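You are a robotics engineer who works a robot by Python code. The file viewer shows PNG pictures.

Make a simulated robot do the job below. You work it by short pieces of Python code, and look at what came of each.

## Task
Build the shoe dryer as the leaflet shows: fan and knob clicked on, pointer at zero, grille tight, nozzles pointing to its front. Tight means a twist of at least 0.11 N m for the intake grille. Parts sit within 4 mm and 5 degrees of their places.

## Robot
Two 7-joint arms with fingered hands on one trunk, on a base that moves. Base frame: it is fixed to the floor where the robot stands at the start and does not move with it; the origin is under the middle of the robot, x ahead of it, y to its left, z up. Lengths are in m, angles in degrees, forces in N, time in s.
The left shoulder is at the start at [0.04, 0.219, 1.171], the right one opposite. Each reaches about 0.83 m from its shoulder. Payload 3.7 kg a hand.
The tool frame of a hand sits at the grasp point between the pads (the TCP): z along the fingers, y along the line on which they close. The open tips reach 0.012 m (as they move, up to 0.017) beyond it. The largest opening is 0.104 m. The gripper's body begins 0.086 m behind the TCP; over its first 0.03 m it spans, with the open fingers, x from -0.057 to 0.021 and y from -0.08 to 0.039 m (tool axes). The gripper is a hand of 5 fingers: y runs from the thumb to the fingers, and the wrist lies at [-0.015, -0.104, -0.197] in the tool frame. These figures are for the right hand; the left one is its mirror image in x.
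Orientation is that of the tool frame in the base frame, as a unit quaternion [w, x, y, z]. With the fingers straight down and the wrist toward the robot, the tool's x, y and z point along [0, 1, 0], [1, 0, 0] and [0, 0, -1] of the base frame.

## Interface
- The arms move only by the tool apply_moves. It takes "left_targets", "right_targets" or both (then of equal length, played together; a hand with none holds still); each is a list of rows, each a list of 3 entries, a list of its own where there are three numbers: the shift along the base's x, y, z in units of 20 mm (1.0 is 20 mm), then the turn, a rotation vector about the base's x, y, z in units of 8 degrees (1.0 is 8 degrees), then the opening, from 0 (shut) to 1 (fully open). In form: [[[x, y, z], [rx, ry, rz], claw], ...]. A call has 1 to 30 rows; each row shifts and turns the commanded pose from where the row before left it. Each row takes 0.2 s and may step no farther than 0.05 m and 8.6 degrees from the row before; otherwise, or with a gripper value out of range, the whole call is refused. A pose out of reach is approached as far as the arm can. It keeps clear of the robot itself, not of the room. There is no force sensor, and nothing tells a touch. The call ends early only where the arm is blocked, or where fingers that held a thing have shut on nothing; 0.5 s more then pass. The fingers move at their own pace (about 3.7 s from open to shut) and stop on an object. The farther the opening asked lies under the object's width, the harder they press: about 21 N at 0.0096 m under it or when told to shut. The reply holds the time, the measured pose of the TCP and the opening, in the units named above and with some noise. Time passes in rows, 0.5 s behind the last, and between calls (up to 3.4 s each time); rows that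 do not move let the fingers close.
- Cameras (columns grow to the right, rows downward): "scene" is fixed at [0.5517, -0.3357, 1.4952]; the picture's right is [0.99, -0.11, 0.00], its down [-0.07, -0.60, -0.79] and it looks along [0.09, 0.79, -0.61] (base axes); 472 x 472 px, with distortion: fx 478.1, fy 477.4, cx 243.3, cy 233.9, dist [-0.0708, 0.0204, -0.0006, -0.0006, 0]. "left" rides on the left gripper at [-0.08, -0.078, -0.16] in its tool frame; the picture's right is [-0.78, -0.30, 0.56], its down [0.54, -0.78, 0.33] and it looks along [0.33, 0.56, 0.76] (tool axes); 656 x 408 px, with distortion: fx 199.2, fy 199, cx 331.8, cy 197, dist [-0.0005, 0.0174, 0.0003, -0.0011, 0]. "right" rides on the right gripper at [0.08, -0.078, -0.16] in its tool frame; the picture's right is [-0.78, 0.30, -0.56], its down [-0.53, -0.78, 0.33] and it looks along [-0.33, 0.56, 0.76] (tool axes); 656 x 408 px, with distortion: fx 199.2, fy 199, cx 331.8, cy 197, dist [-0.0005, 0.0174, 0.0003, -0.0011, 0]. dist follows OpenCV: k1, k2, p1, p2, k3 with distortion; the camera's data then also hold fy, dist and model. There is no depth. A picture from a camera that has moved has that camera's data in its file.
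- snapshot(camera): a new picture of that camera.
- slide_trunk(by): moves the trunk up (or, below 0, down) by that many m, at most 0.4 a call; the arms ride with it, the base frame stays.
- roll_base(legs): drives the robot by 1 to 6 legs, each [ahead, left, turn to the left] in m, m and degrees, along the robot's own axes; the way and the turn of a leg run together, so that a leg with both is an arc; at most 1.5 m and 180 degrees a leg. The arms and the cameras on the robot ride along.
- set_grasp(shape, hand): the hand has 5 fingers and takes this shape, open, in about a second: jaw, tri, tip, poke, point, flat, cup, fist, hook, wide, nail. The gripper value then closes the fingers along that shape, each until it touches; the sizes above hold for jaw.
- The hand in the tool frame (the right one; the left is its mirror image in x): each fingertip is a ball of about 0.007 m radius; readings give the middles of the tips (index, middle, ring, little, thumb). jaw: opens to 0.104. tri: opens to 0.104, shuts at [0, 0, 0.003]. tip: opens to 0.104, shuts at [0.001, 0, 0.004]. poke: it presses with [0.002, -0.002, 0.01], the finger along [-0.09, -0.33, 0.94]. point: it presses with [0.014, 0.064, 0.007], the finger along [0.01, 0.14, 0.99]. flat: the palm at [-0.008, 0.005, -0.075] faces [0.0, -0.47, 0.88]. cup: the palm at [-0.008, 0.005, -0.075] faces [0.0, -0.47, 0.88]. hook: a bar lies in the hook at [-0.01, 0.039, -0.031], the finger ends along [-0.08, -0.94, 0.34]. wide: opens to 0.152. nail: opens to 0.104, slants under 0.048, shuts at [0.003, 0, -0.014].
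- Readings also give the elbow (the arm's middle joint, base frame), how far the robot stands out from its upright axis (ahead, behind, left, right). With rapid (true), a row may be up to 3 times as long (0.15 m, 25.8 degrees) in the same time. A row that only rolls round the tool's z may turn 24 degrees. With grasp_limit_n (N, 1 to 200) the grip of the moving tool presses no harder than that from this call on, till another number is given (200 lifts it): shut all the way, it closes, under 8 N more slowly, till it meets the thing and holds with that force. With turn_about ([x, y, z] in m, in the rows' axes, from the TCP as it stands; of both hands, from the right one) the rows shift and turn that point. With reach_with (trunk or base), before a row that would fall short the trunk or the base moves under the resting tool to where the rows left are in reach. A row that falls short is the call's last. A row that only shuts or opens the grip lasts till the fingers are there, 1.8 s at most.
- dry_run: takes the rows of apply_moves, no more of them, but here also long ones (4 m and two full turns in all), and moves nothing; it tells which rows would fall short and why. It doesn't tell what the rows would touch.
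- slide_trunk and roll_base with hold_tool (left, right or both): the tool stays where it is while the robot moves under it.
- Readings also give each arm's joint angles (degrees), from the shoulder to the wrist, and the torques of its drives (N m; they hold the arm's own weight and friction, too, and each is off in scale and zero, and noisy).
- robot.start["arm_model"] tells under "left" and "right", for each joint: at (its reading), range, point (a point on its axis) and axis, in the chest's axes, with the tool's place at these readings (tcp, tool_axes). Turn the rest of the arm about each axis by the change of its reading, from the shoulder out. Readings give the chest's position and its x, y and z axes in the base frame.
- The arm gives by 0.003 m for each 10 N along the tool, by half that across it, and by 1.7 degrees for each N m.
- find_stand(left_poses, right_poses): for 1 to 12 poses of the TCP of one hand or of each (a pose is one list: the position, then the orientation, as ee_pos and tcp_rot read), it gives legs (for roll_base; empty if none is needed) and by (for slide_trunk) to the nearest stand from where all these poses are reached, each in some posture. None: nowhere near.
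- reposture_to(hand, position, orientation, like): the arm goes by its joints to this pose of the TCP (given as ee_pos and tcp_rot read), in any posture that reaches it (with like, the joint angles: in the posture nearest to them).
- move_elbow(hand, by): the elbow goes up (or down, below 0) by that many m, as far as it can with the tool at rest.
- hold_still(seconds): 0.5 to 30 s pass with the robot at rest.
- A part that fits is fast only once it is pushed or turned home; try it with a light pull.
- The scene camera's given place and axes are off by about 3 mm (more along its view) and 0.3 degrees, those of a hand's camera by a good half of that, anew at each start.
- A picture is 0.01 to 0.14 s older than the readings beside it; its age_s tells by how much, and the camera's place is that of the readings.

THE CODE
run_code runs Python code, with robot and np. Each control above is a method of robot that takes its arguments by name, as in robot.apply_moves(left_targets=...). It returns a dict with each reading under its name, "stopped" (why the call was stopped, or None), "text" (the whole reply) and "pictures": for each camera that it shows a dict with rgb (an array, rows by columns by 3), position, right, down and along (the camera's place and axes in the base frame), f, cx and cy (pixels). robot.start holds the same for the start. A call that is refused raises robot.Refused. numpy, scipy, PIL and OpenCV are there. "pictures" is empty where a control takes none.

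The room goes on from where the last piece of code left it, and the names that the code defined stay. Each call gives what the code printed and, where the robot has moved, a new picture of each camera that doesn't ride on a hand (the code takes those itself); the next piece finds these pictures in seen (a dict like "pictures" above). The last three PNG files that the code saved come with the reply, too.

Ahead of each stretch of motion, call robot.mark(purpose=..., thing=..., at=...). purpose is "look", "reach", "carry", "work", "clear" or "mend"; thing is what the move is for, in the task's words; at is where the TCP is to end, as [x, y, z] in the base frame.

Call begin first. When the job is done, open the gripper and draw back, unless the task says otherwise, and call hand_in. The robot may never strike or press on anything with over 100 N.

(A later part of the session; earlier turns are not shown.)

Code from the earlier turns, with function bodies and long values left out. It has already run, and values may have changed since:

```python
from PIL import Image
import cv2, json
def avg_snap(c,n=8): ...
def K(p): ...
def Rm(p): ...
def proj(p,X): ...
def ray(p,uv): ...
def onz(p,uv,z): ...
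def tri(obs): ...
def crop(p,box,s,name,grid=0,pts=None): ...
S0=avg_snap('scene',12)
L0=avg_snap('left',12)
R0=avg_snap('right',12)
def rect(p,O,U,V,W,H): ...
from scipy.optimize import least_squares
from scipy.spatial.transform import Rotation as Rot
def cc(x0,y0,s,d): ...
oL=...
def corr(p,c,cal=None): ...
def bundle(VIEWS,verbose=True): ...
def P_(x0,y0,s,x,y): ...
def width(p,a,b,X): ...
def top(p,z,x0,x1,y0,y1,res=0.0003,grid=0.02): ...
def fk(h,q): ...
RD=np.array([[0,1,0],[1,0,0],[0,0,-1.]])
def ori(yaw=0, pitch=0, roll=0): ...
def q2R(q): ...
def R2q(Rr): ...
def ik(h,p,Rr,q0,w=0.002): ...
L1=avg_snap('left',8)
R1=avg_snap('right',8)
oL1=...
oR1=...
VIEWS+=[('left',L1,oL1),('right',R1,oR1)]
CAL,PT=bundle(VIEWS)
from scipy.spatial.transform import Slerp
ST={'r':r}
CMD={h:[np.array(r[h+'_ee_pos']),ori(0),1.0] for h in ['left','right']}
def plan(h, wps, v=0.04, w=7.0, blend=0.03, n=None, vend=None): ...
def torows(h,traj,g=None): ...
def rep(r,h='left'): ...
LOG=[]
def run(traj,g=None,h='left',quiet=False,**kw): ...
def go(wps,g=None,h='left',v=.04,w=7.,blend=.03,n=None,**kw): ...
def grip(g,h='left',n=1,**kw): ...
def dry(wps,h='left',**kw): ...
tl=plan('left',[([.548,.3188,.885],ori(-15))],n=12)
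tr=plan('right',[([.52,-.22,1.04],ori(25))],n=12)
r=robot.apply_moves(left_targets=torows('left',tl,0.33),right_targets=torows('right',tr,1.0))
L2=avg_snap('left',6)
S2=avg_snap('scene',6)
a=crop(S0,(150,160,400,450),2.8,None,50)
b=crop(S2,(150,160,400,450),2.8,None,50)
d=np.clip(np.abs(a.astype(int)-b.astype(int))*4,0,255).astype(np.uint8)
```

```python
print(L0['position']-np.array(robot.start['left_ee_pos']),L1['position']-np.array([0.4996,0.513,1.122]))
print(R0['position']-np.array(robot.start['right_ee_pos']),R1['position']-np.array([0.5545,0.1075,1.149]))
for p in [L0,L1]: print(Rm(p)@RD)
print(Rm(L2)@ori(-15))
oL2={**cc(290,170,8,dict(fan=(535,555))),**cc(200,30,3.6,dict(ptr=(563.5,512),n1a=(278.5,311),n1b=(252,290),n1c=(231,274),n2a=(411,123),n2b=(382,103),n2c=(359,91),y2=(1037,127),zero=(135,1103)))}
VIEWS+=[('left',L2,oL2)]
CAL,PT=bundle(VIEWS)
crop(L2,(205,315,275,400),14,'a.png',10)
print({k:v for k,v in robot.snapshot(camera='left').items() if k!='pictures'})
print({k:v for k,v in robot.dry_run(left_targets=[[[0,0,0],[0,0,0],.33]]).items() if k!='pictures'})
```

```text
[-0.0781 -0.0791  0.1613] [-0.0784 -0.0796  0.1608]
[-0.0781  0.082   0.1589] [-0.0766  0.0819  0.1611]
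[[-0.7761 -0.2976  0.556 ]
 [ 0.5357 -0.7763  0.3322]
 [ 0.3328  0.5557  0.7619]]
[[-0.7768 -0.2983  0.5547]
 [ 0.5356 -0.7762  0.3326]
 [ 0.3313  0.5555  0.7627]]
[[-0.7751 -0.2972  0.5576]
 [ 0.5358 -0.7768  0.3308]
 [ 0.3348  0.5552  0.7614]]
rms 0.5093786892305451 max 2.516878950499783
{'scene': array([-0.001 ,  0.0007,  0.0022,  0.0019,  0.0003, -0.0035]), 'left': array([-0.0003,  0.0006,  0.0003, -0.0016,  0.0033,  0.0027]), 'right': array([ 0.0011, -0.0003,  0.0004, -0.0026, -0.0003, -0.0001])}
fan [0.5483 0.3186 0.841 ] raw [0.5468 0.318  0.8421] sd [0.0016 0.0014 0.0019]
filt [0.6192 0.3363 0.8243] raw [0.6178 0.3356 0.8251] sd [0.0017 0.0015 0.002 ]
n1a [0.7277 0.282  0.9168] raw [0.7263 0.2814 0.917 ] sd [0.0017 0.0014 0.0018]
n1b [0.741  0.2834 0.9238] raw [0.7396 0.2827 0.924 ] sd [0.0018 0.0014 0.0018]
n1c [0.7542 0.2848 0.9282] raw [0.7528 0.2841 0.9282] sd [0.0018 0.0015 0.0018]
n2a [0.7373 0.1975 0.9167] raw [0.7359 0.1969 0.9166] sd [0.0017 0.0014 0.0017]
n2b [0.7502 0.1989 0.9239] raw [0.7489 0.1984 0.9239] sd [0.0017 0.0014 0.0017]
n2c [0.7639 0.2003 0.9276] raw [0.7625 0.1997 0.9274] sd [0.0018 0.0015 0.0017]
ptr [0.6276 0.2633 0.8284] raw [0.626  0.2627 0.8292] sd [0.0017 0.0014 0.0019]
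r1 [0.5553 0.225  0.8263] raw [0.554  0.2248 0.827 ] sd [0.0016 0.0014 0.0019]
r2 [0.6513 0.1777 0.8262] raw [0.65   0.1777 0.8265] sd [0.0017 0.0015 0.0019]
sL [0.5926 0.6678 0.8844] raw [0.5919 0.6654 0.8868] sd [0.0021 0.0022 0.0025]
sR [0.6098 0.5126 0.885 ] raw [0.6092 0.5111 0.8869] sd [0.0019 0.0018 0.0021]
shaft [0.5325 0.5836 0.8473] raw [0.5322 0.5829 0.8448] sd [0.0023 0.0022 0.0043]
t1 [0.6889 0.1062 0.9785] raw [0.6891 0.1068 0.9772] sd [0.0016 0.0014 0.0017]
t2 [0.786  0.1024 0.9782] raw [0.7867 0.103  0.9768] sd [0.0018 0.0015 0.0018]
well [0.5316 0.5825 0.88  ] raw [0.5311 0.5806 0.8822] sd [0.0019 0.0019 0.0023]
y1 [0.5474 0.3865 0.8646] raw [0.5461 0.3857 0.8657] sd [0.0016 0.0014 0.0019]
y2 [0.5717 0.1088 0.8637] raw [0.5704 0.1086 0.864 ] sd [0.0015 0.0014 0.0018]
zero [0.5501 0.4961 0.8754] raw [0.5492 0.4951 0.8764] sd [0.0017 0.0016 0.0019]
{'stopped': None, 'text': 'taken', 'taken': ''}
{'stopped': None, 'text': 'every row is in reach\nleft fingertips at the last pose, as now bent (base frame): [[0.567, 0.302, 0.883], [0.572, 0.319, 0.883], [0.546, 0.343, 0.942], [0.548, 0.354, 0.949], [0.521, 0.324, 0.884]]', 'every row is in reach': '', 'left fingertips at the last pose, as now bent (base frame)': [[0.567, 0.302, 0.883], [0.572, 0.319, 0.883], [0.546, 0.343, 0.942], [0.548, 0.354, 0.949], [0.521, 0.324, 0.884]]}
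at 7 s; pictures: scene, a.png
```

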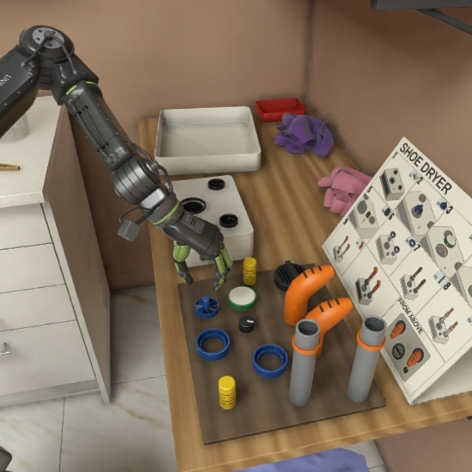

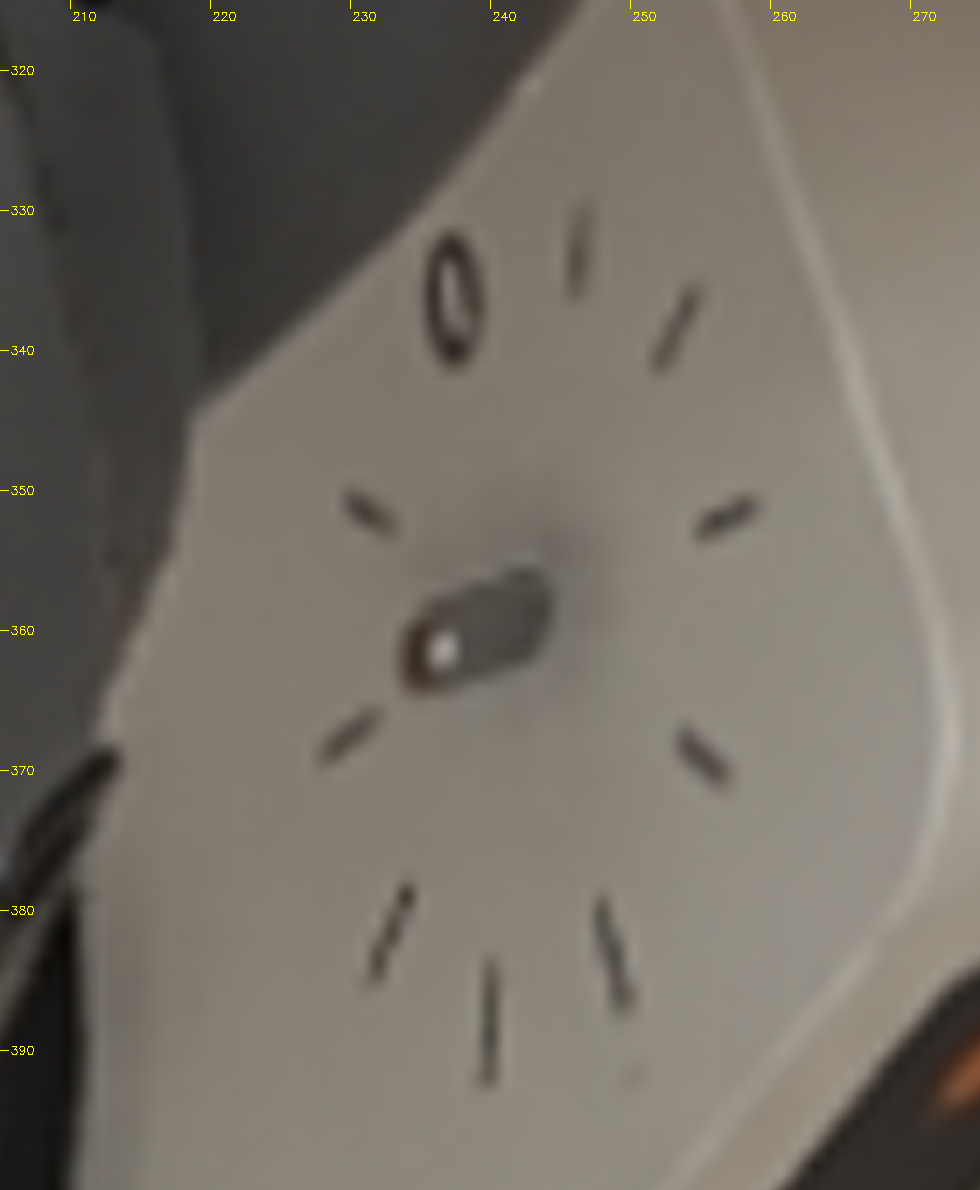

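```python
RCT=Rm(dict(right=[-0.776,-0.2972,0.5564],down=[0.5353,-0.7768,0.3316],along=[0.3337,0.5551,0.7619]))
PCT=np.array([-.08,-.078,-.16])
def tcp(p):
    Rt=Rm(p).T@RCT
    return p['position']-Rt@PCT,Rt
def yawof(Rt): return np.degrees(np.arctan2(Rt[1,1],Rt[0,1]))
def sync(p=None,show=True):
    p=p or robot.snapshot(camera='left')['pictures']['left']
    P,Rt=tcp(p)
    if show: print('tcp',P,'off mm',np.round((P-CMD['left'][0])*1e3,1),'rot',np.round(np.degrees(Rot.from_matrix(Rt@CMD['left'][1].T).as_rotvec()),2))
    CMD['left'][0]=P;CMD['left'][1]=Rt
def where():
    P,Rt=tcp(robot.snapshot(camera='left')['pictures']['left'])
    print('tcp',P,'off mm',np.round((P-CMD['left'][0])*1e3,1),'rot',np.round(np.degrees(Rot.from_matrix(Rt@CMD['left'][1].T).as_rotvec()),2));return P,Rt
print(tcp(L2)[0]);where()
from scipy.ndimage import map_coordinates
def circ_pts(c,r,ang,ax=None):
    X=np.c_[np.cos(ang),np.sin(ang),0*ang]*r
    if ax is not None: X=X@ax.T
    return np.array(c)+X
def edges(p,uv,nrm,rad=2.5,pol=0,thr=4,chan=None):
    t=np.arange(-rad-.5,rad+.51,.125)
    xy=uv[:,None,:]+nrm[:,None,:]*t[None,:,None]
    im=p['rgb'].astype(np.float32)
    v=cv2.remap(im,xy[...,0].astype(np.float32),xy[...,1].astype(np.float32),cv2.INTER_CUBIC)
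    g=v[:,8:]-v[:,:-8];tt=t[4:-4]
    if chan is not None: m=g@np.array(chan,float)*(pol or 1)
    else: m=np.linalg.norm(g,axis=2)/1.7 if pol==0 else g.mean(2)*pol
    k=(m*np.exp(-.5*(tt/(rad*1.2))**2)).argmax(1)
    for _ in range(6):
        i=np.arange(len(k));kl=np.clip(k-1,0,len(tt)-1);kr=np.clip(k+1,0,len(tt)-1)
        k=np.where(m[i,kl]>m[i,k],kl,np.where(m[i,kr]>m[i,k],kr,k))
    H,W=im.shape[:2]
    ok=(k>0)&(k<len(tt)-1)&(m[np.arange(len(k)),k]>thr)&(uv[:,0]>3)&(uv[:,0]<W-4)&(uv[:,1]>3)&(uv[:,1]<H-4)
    return uv+nrm*tt[k][:,None],ok
def arc_angles(p,c,kind,n=48):
    a0=np.arctan2(*(p['position']-c)[[1,0]])
    a=np.linspace(-np.pi,np.pi,n,endpoint=False)
    if kind=='near': a=a[abs(a)<1.4]
    elif kind=='far': a=a[abs(a)>1.65]
    elif kind!='all': a=np.radians(np.arange(kind[0],kind[1],360/n))
    return a+a0
def fit(model,x0,views,free=None,iters=4,rad=2.5,prior=None,show=None,verbose=True,n=48):
    # model(x)-> list of dict(c,r,kind,pol,ax,chan); views: list of (pic, mask or None)
    x=dict(x0);free=free or list(x0)
    for it in range(iters):
        obs=[]
        for vi,(p,mask) in enumerate(views):
            for ci,C in enumerate(model(x)):
                if 'views' in C and vi not in C['views']: continue
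                a=arc_angles(p,np.array(C['c']),C['kind'],n)
                uv=proj(p,circ_pts(C['c'],C['r'],a,C.get('ax')));tg=proj(p,circ_pts(C['c'],C['r'],a+.01,C.get('ax')))-uv
                nr=np.c_[tg[:,1],-tg[:,0]];nr/=np.linalg.norm(nr,axis=1)[:,None]
                nr*=np.sign(((uv-proj(p,C['c']))*nr).sum(1))[:,None]
                e,ok=edges(p,uv,nr,rad if it<iters-2 else min(rad,1.25),C.get('pol',0),C.get('thr',4),C.get('chan'))
                if mask is not None: ok&=~np.array([any(cv2.pointPolygonTest(np.array(m,np.float32),(float(u),float(v)),False)>=0 for m in mask) for u,v in uv])
                if ok.any(): obs.append((vi,ci,a[ok],e[ok],nr[ok]))
        def f(v):
            y={**x,**dict(zip(free,v))};M=model(y)
            r=[((proj(views[vi][0],circ_pts(M[ci]['c'],M[ci]['r'],a,M[ci].get('ax')))-e)*nr).sum(1) for vi,ci,a,e,nr in obs]
            if prior: r.append(np.array([(y[k]-x0[k])/s*.3 for k,s in prior.items()]))
            return np.concatenate(r)
        s=least_squares(f,[x[k] for k in free],loss='soft_l1',f_scale=.3,x_scale=.001)
        x.update(zip(free,s.x))
    if verbose: print({k:round(float(x[k]),4) for k in free},'med res %.2f n %d'%(np.median(abs(s.fun)),len(s.fun)))
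    if show: draw(model(x),[v[0] for v in views],show)
    return x
def draw(M,ps,name,size=620):
    ims=[]
    for p in ps:
        pts=np.vstack([proj(p,circ_pts(C['c'],C['r'],arc_angles(p,np.array(C['c']),C['kind'],60),C.get('ax'))) for C in M])
        c=(pts.min(0)+pts.max(0))/2;h=(pts.max(0)-pts.min(0)).max()*.62+3
        ims.append(cv2.resize(crop(p,(c[0]-h,c[1]-h,c[0]+h,c[1]+h),size/(2*h),None,10,pts=pts),(size,size)))
    if len(ims)>2:
        if len(ims)%2: ims.append(ims[0]*0)
        out=np.vstack([np.hstack(ims[i:i+2]) for i in range(0,len(ims),2)])
    else: out=np.hstack(ims)
    Image.fromarray(out).save(name)
cL=lambda p:corr(p,'left');cS=lambda p:corr(p,'scene');cR=lambda p:corr(p,'right')
BLUE=[-.6,0,.6]
def m_fan(x):
    c=np.array([x['x'],x['y'],x['z']]);ax=Rot.from_rotvec([x.get('tx',0),x.get('ty',0),0]).as_matrix();e=ax[:,2]
    return [dict(c=c,r=x['rh'],kind='far',pol=-1,ax=ax),dict(c=c-e*x['d1'],r=x['r'],kind='far',chan=BLUE,pol=-1,ax=ax),dict(c=c-e*x['d2'],r=x['r'],kind='near',chan=BLUE,pol=-1,ax=ax)]
FAN=fit(m_fan,dict(x=.5483,y=.3186,z=.841,rh=.0066,r=.0235,d1=.022,d2=.033),[(cL(L2),None),(cS(S0),None),(cL(L1),None),(cR(R1),None)],show='a.png')
def m_well(x):
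    c=np.array([x['x'],x['y'],x['z']]);e=np.array([0,0,1.])
    return [dict(c=c,r=x['ro'],kind='near',pol=1),dict(c=c+e*x['h'],r=x['ro'],kind='far',pol=1),dict(c=c,r=x['ri'],kind='far',pol=-1),dict(c=c,r=x['rw'],kind='far',pol=1)]
WELL=fit(m_well,dict(x=.5316,y=.5825,z=.8754,ro=.0315,ri=.0285,rw=.025,h=.004),[(cL(L0),None),(cS(S0),None),(cL(L1),None)],show='b.png',rad=1.5)
```

```text
[0.545  0.318  0.8881]
tcp [0.545  0.318  0.8881] off mm [-3.  -0.8  3.1] rot [ 0.08 -0.03 -0.  ]
{'x': 0.5488, 'y': 0.3188, 'z': 0.8407, 'rh': 0.0069, 'r': 0.023, 'd1': 0.0186, 'd2': 0.0306} med res 0.22 n 266
{'x': 0.5313, 'y': 0.5825, 'z': 0.8758, 'ro': 0.0311, 'ri': 0.0288, 'rw': 0.0241, 'h': 0.0061} med res 0.13 n 270
at 7 s; pictures: a.png, b.png
```

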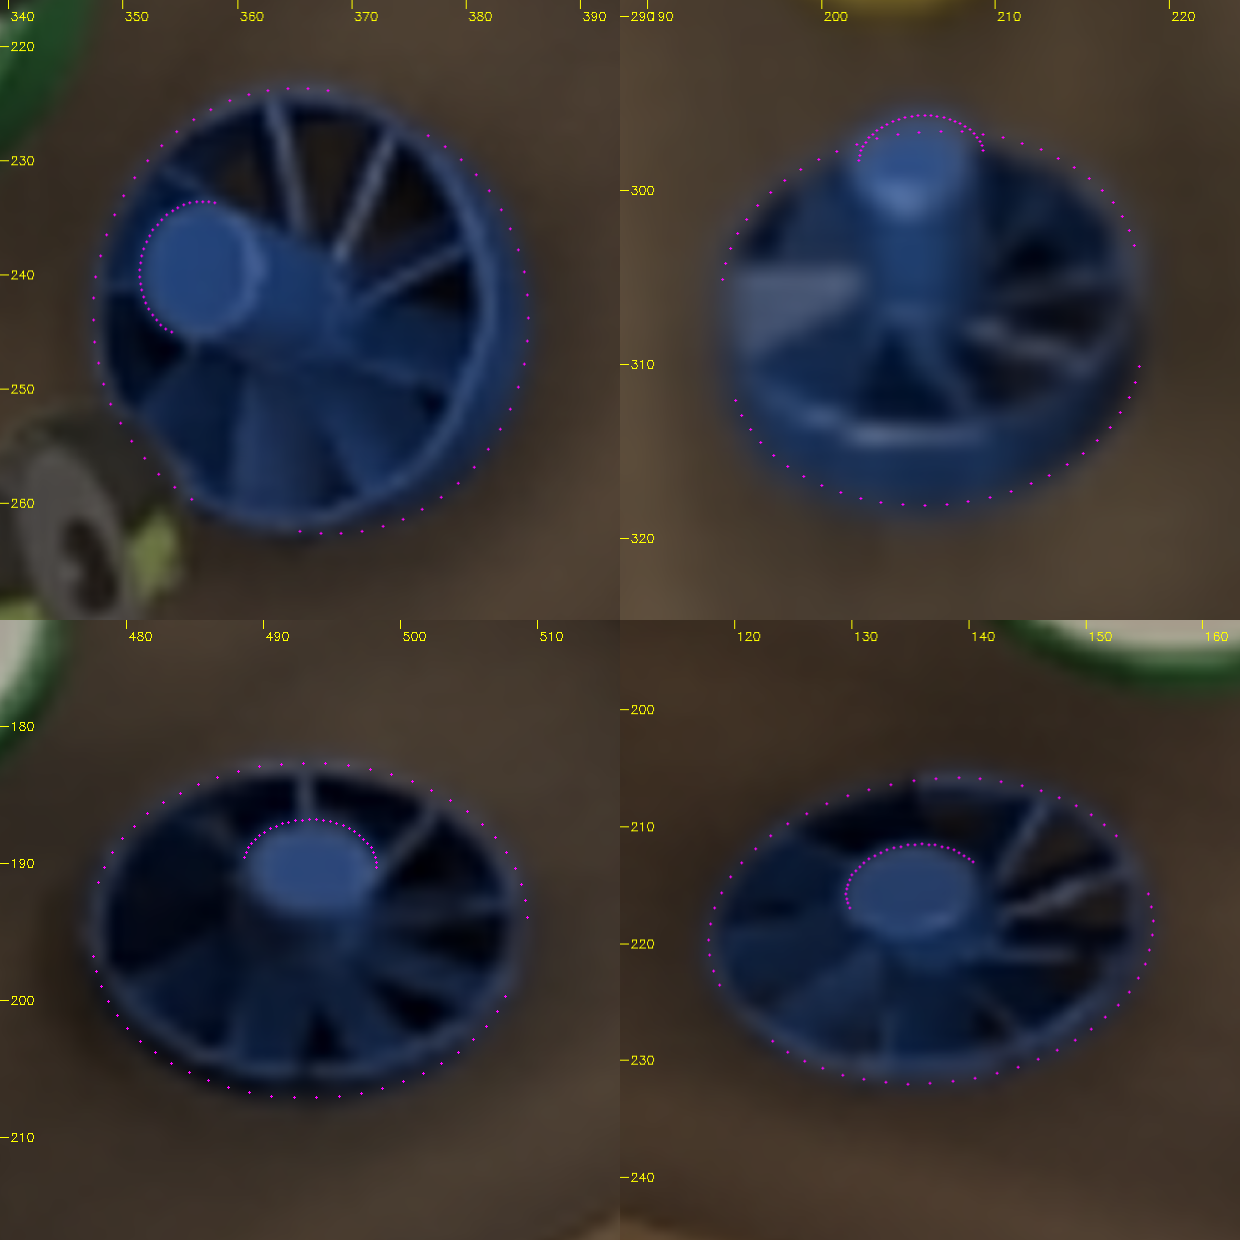

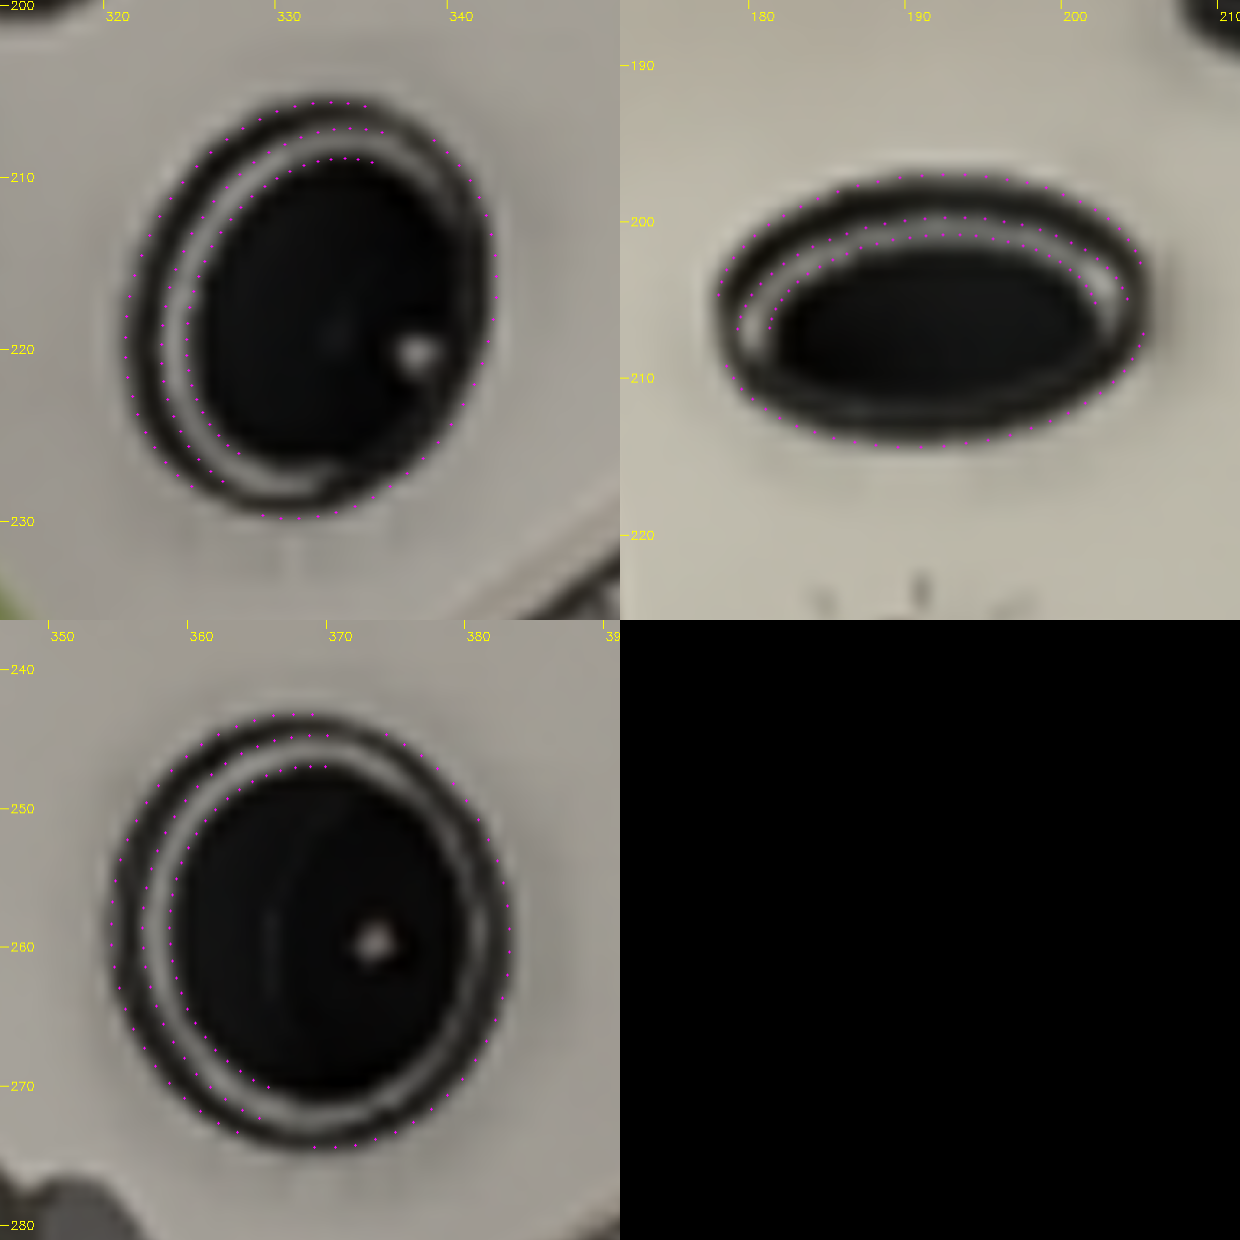

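```python
P,Rt=tcp(L2)
for k,a,b in [('thumbIP',(456,767),(197,582)),('DIP',(357,210),(512,672)),('PIP',(237,92),(535,590))]:
    X,e=tri([(cL(L2),P_(290,170,8,*a)),(cS(S2),P_(160,210,9,*b))]);print(k,Rt.T@(X-P),e)
def sph(p,c,r):
    d=c-p['position'];d/=np.linalg.norm(d);u=np.cross(d,[0,0,1]);u/=np.linalg.norm(u);v=np.cross(d,u)
    a=np.linspace(0,6.283,30);return proj(p,c+r*(np.outer(np.cos(a),u)+np.outer(np.sin(a),v)))
tips=[P+Rt@np.array(t) for t in r['left_fingertips']]
crop(L2,(290,170,400,290),9,'a.png',10,pts=np.vstack([sph(cL(L2),t,.007) for t in tips]))
crop(S2,(165,235,245,305),14,'b.png',10,pts=np.vstack([sph(cS(S2),t,.007) for t in tips]))
```

```text
thumbIP [-0.0066 -0.0361 -0.0153] [array([-0.4, -0.1]), array([-0.1,  0.1])]
DIP [-0.0161  0.0309 -0.0091] [array([0.1, 0. ]), array([ 0. , -0.1])]
PIP [-0.0176  0.0367 -0.0334] [array([-0.1, -0. ]), array([-0.,  0.])]
at 7 s; pictures: a.png, b.png
```

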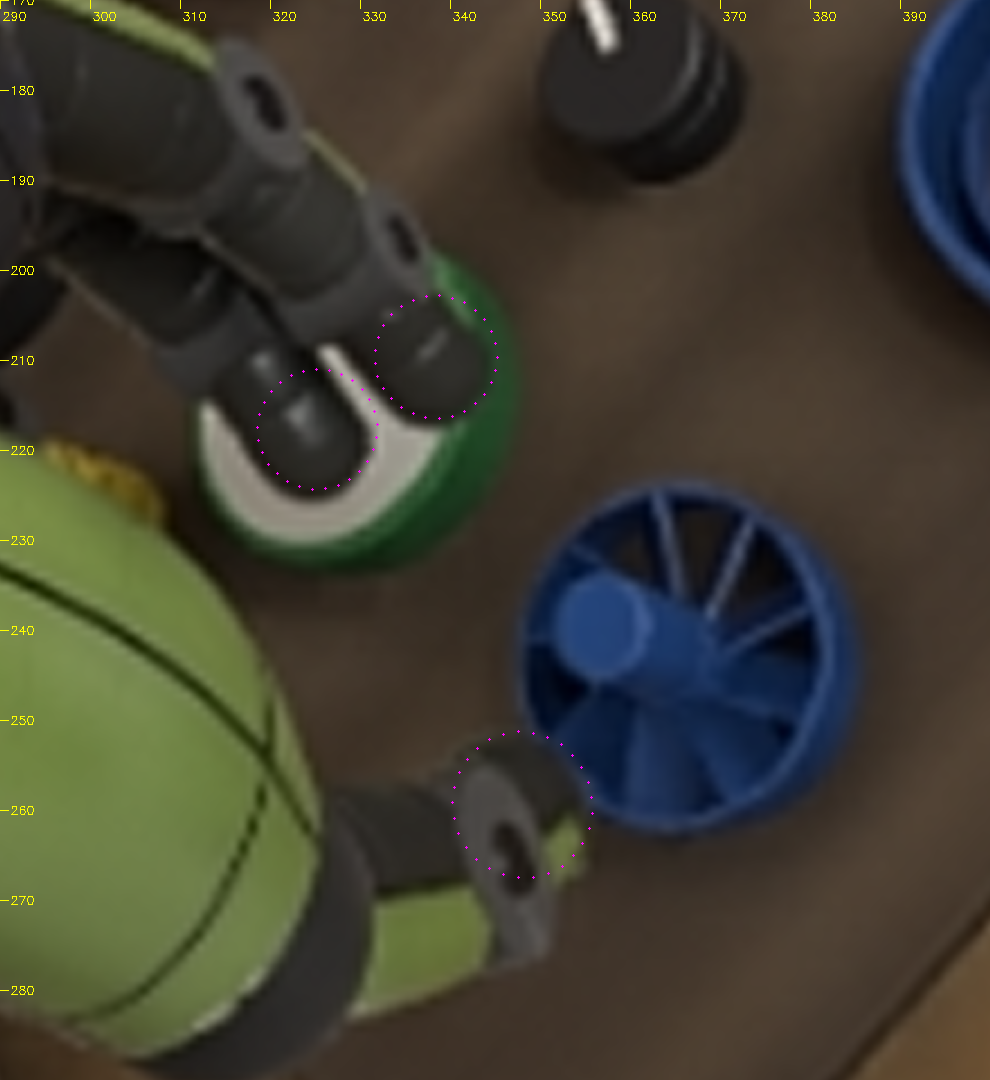

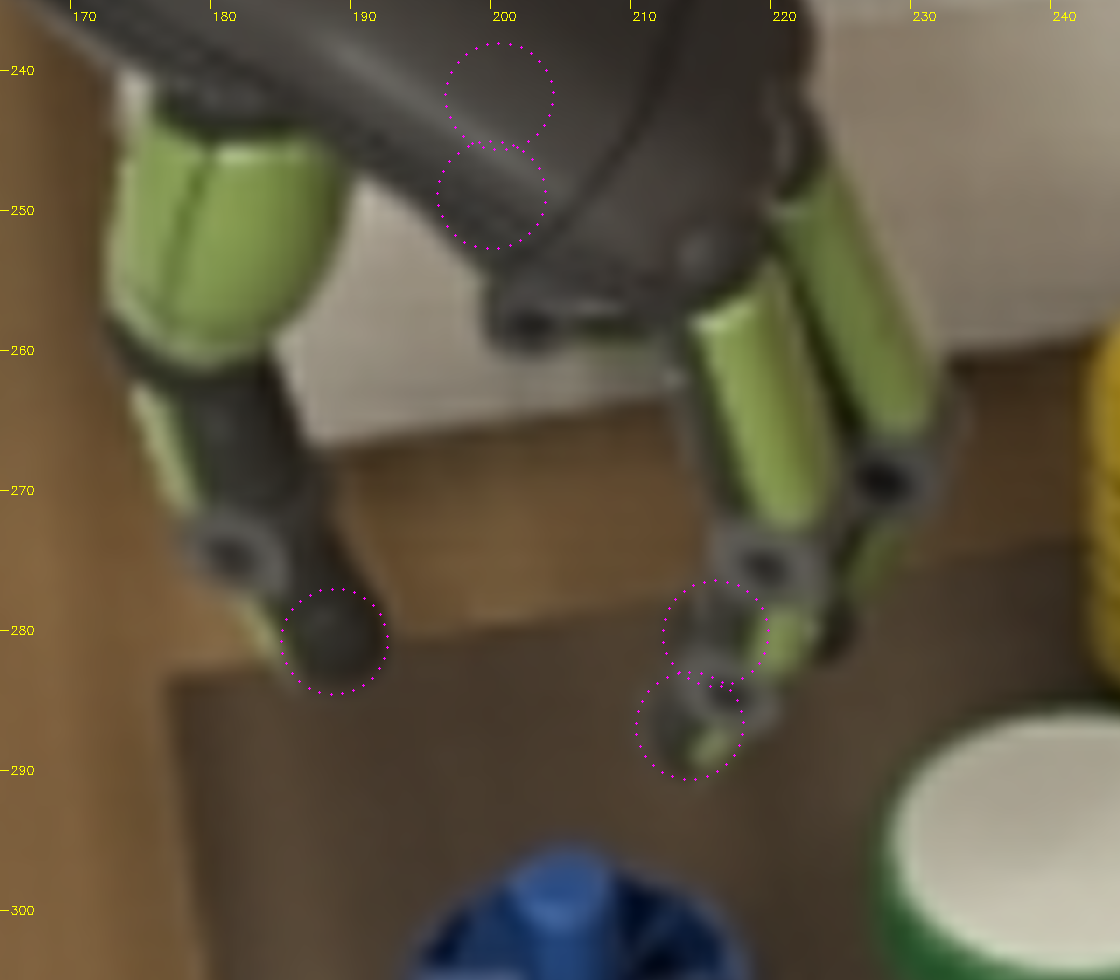

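```python
sync()
Rg=ori(-15)
tgt=np.array([.5486,.3187,.8385])-Rg@np.array([-.0003,.001,0])
go([(tgt,Rg)],g=.24,v=.02)
where()
r=grip(0.0,grasp_limit_n=14)
L3=avg_snap('left',4);S3=avg_snap('scene',4)
crop(L3,(285,185,395,295),9,'a.png',10,pts=proj(cL(L3),np.array(list(PT.values()))))
crop(S3,(170,255,250,325),12,'b.png',10)
```

```text
tcp [0.545  0.318  0.8881] off mm [-3.  -0.8  3.1] rot [ 0.08 -0.03 -0.  ]
t 8.0 stopped None pos [0.5488 0.3187 0.8355] err mm [ 1.1 -0.5 -3. ] rot err [ 0.11  0.23 -0.11] w 0.0262
   q [-63.2, 118.9, 25.7, 123.9, 25.2, -33.0, 85.7] tq [9.28, 2.04, 5.16, 0.01, -0.34, -0.28, 0.15] chest [0.134, 0.0489, 1.1705]
   tips [[-0.0095, 0.0207, 0.0034], [0.0088, 0.0197, 0.0042], [0.0241, -0.0064, -0.0553], [0.0362, -0.0077, -0.062], [0.0004, -0.0197, 0.0034]]
tcp [0.5478 0.3194 0.8373] off mm [ 0.1  0.2 -1.2] rot [0.13 0.11 0.03]
t 9.7 stopped None pos [0.5484 0.3172 0.8371] err mm [ 0.7 -2.  -1.4] rot err [0.09 0.07 0.05] w 0.0048
   q [-63.1, 118.8, 25.7, 123.9, 25.3, -33.1, 85.6] tq [8.4, 2.51, 4.2, -0.56, -0.39, -0.18, 0.09] chest [0.1338, 0.0489, 1.1705]
   tips [[-0.008, 0.0079, 0.0033], [0.0086, 0.0073, 0.0044], [0.0242, -0.0073, -0.0616], [0.0363, -0.0083, -0.0655], [-0.0002, -0.0131, 0.003]]
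at 10 s; pictures: scene, a.png, b.png
```

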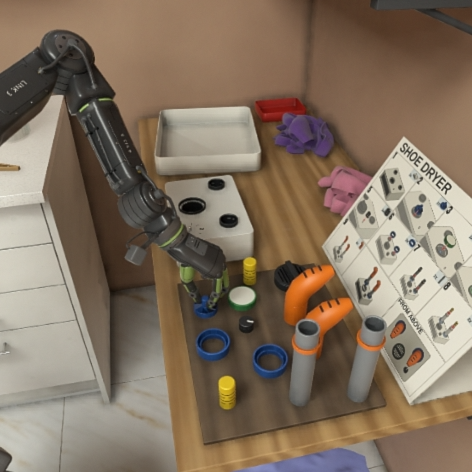

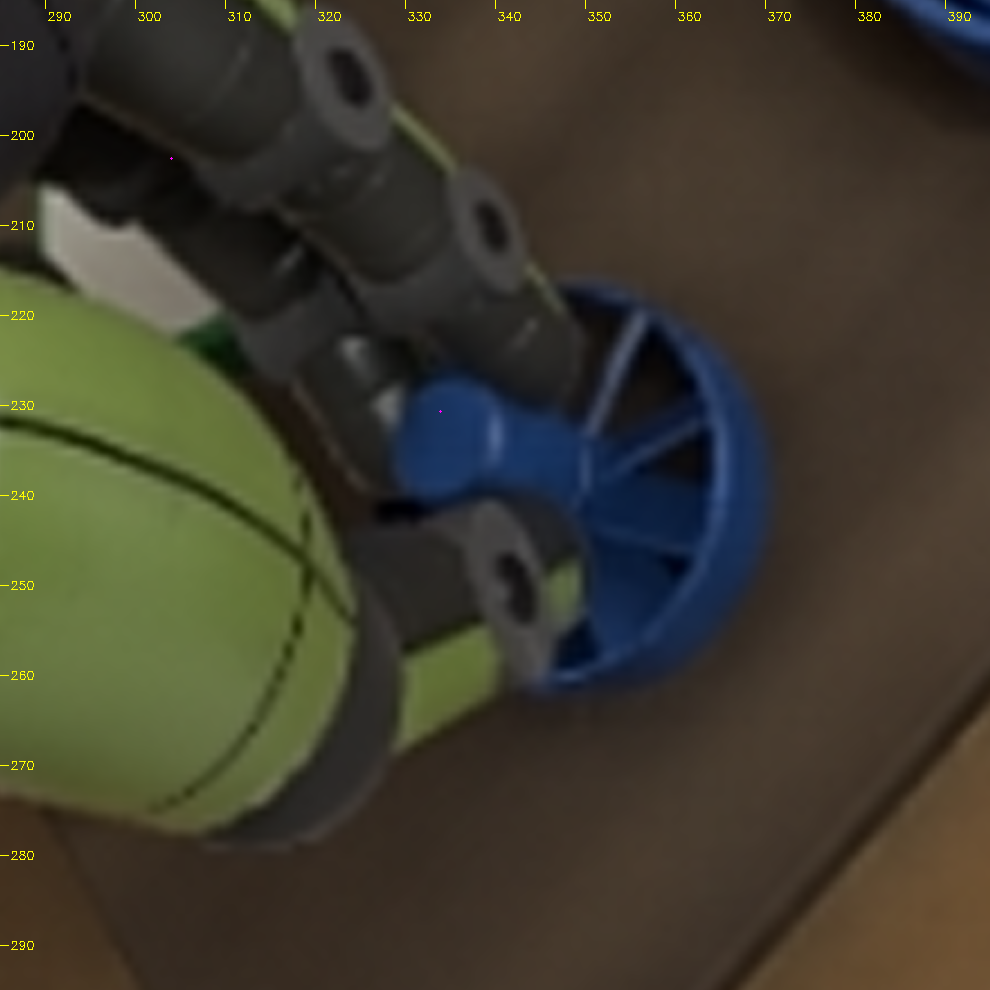

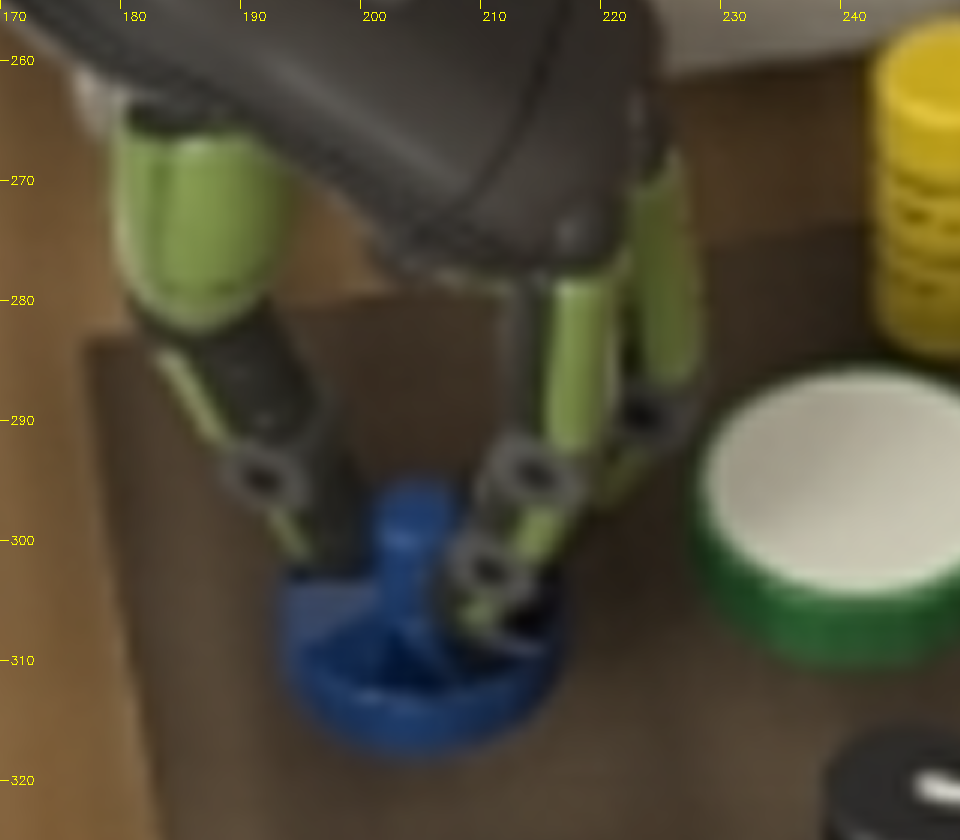

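```python
robot.mark(purpose='carry',thing='fan',at=[.5325,.5822,.880])
p0=CMD['left'][0]
go([(p0+[0,0,.055],None),([.543,.40,.935],None),([.534,.56,.935],None),([.5325,.5822,.922],ori(-15))],v=.035)
where()
L4=avg_snap('left',4);S4=avg_snap('scene',6)
crop(L4,(285,175,425,315),8,'a.png',10)
crop(S4,(160,160,240,230),12,'b.png',10)
```

```text
t 13.3 stopped None pos [0.5342 0.5803 0.9216] err mm [ 1.7 -1.9 -0.4] rot err [0.11 0.23 0.05] w 0.004
   q [-26.7, 131.4, -34.6, 94.7, 41.3, 27.2, 71.8] tq [7.83, 10.37, 2.35, -4.86, 0.5, 0.09, 0.18] chest [0.1324, 0.0514, 1.1692]
   tips [[-0.0101, 0.0084, 0.0042], [0.008, 0.0067, 0.0044], [0.0249, -0.0047, -0.0662], [0.0374, -0.0059, -0.0701], [0.0009, -0.0122, 0.0024]]
tcp [0.5339 0.5813 0.9225] off mm [ 1.4 -0.9  0.5] rot [0.18 0.16 0.02]
at 13 s; pictures: scene, a.png, b.png
```

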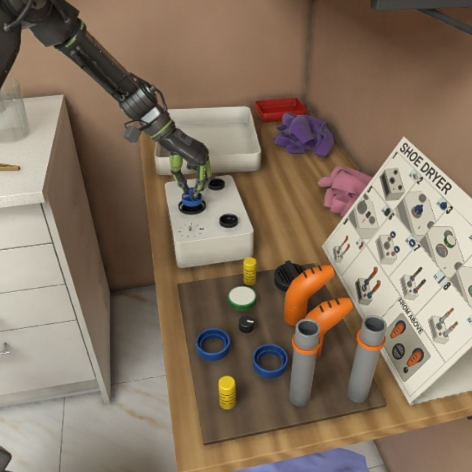

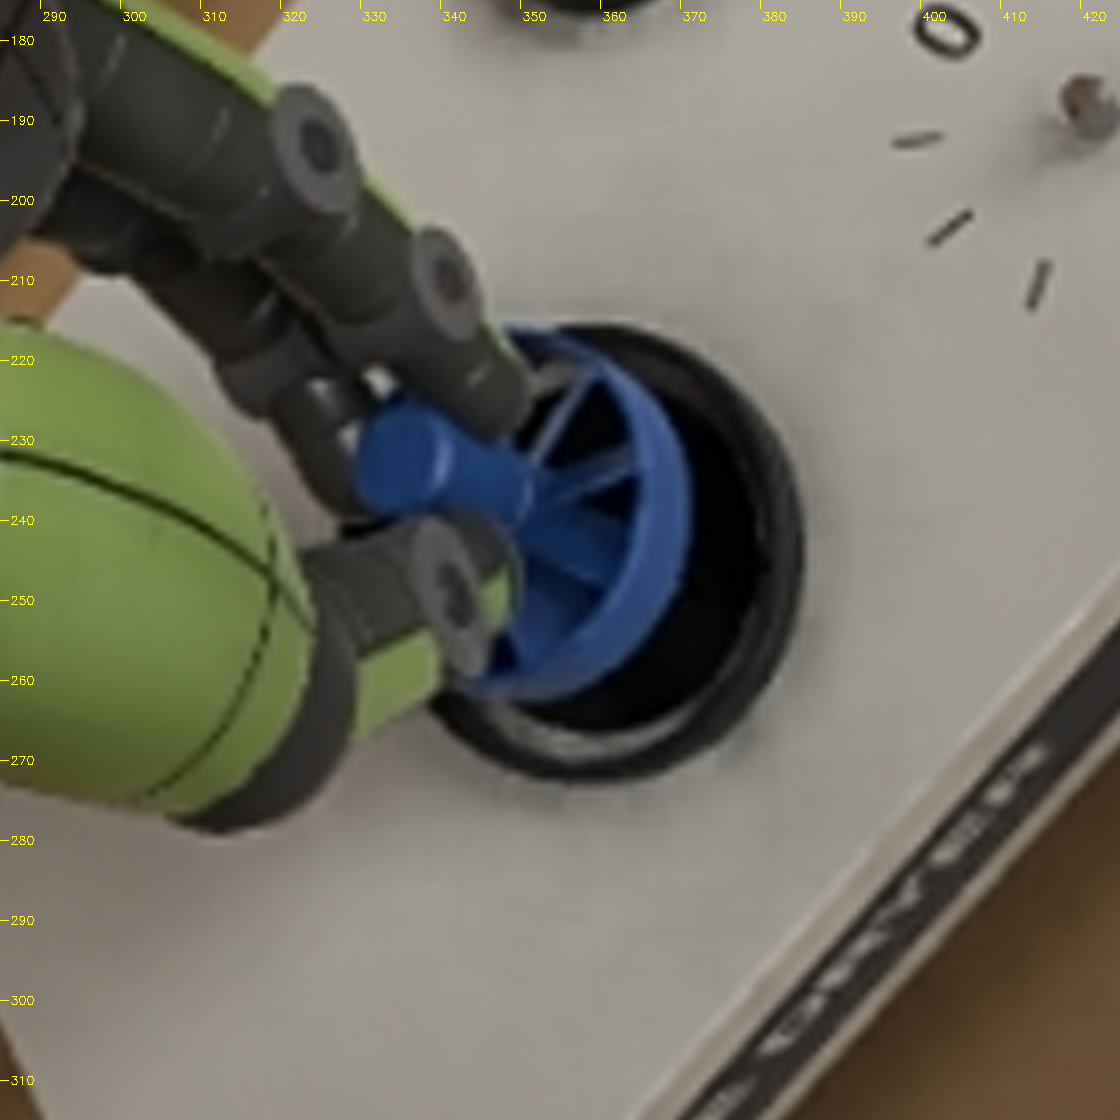

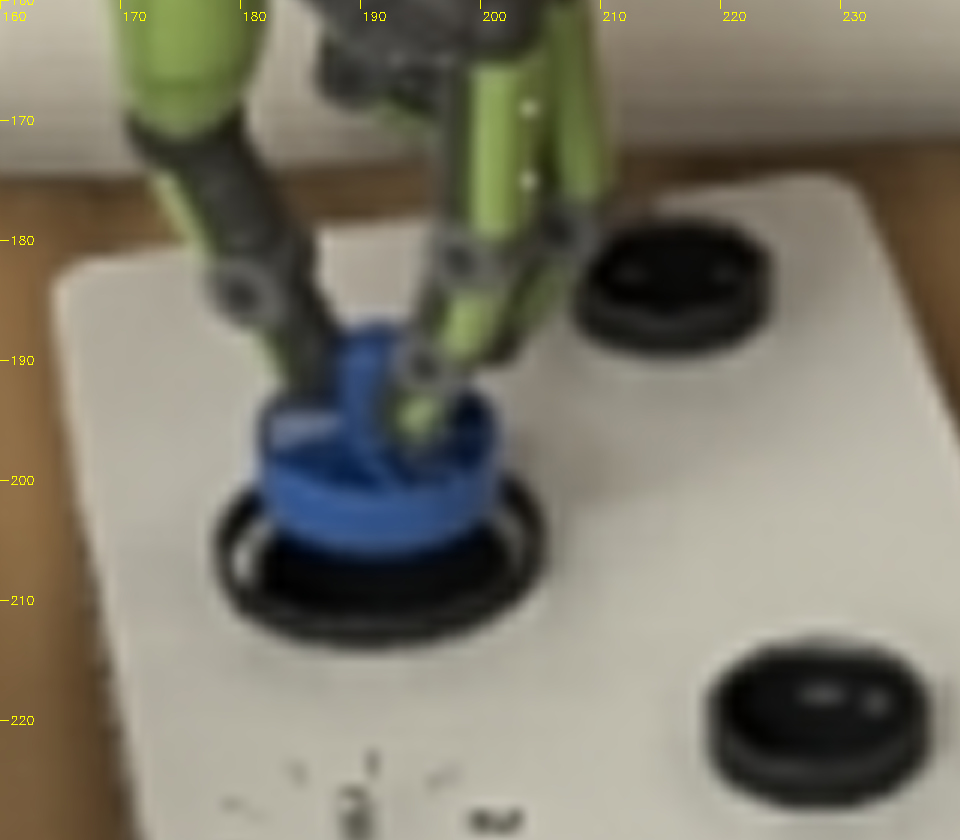

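```python
def poly(x0,y0,s,pts): return [P_(x0,y0,s,*q) for q in pts]
mL=[poly(285,175,8,[(0,0),(340,60),(505,325),(545,400),(510,445),(470,430),(410,385),(345,420),(340,530),(440,510),(520,540),(525,600),(480,685),(430,690),(300,850),(0,850)])]
mS=[poly(160,160,12,[(100,0),(340,330),(335,400),(280,405),(100,300)]),poly(160,160,12,[(400,0),(640,0),(600,290),(520,370),(460,390),(440,450),(390,440)])]
def m_fan2(x):
    ax=Rot.from_rotvec([x.get('tx',0),x.get('ty',0),0]).as_matrix();e=ax[:,2];c=np.array([x['x'],x['y'],x['z']])
    return [dict(c=c+e*.0306,r=.0067,kind='far',chan=BLUE,pol=-1,ax=ax),dict(c=c+e*.0304,r=.0058,kind=(-50,50),pol=1,ax=ax,views=[0]),
            dict(c=c+e*.012,r=.023,kind='far',chan=BLUE,pol=-1,ax=ax),dict(c=c,r=.023,kind='near',chan=BLUE,pol=-1,ax=ax),dict(c=c+e*.012,r=x['ri'],kind='near',pol=1,ax=ax)]
F0=fit(m_fan2,dict(x=.5488,y=.3188,z=.8101,ri=.0215,tx=0,ty=0),[(cL(L2),None),(cS(S0),None)],rad=2)
F4=fit(m_fan2,dict(x=.532,y=.581,z=.896,ri=F0['ri'],tx=-.1,ty=0),[(cL(L4),mL),(cS(S4),mS)],free=['x','y','z','tx','ty'],show='a.png',iters=6)
W4=fit(m_well,WELL,[(cL(L4),mL+[poly(285,175,8,[(340,300),(570,320),(700,480),(600,700),(440,700)])]),(cS(S0),None)],show='b.png',rad=1.5)
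crop(L4,(290,100,490,260),6,'c.png',10,pts=proj(cL(L4),np.array(list(PT.values()))))
```

```text
{'x': 0.5489, 'y': 0.3187, 'z': 0.81, 'ri': 0.0217, 'tx': -0.0096, 'ty': -0.0046} med res 0.24 n 184
{'x': 0.5317, 'y': 0.5813, 'z': 0.8942, 'tx': -0.0009, 'ty': 0.0998} med res 0.20 n 141
{'x': 0.5314, 'y': 0.5828, 'z': 0.8758, 'ro': 0.0311, 'ri': 0.0286, 'rw': 0.0227, 'h': 0.0061} med res 0.13 n 123
at 13 s; pictures: a.png, b.png, c.png
```

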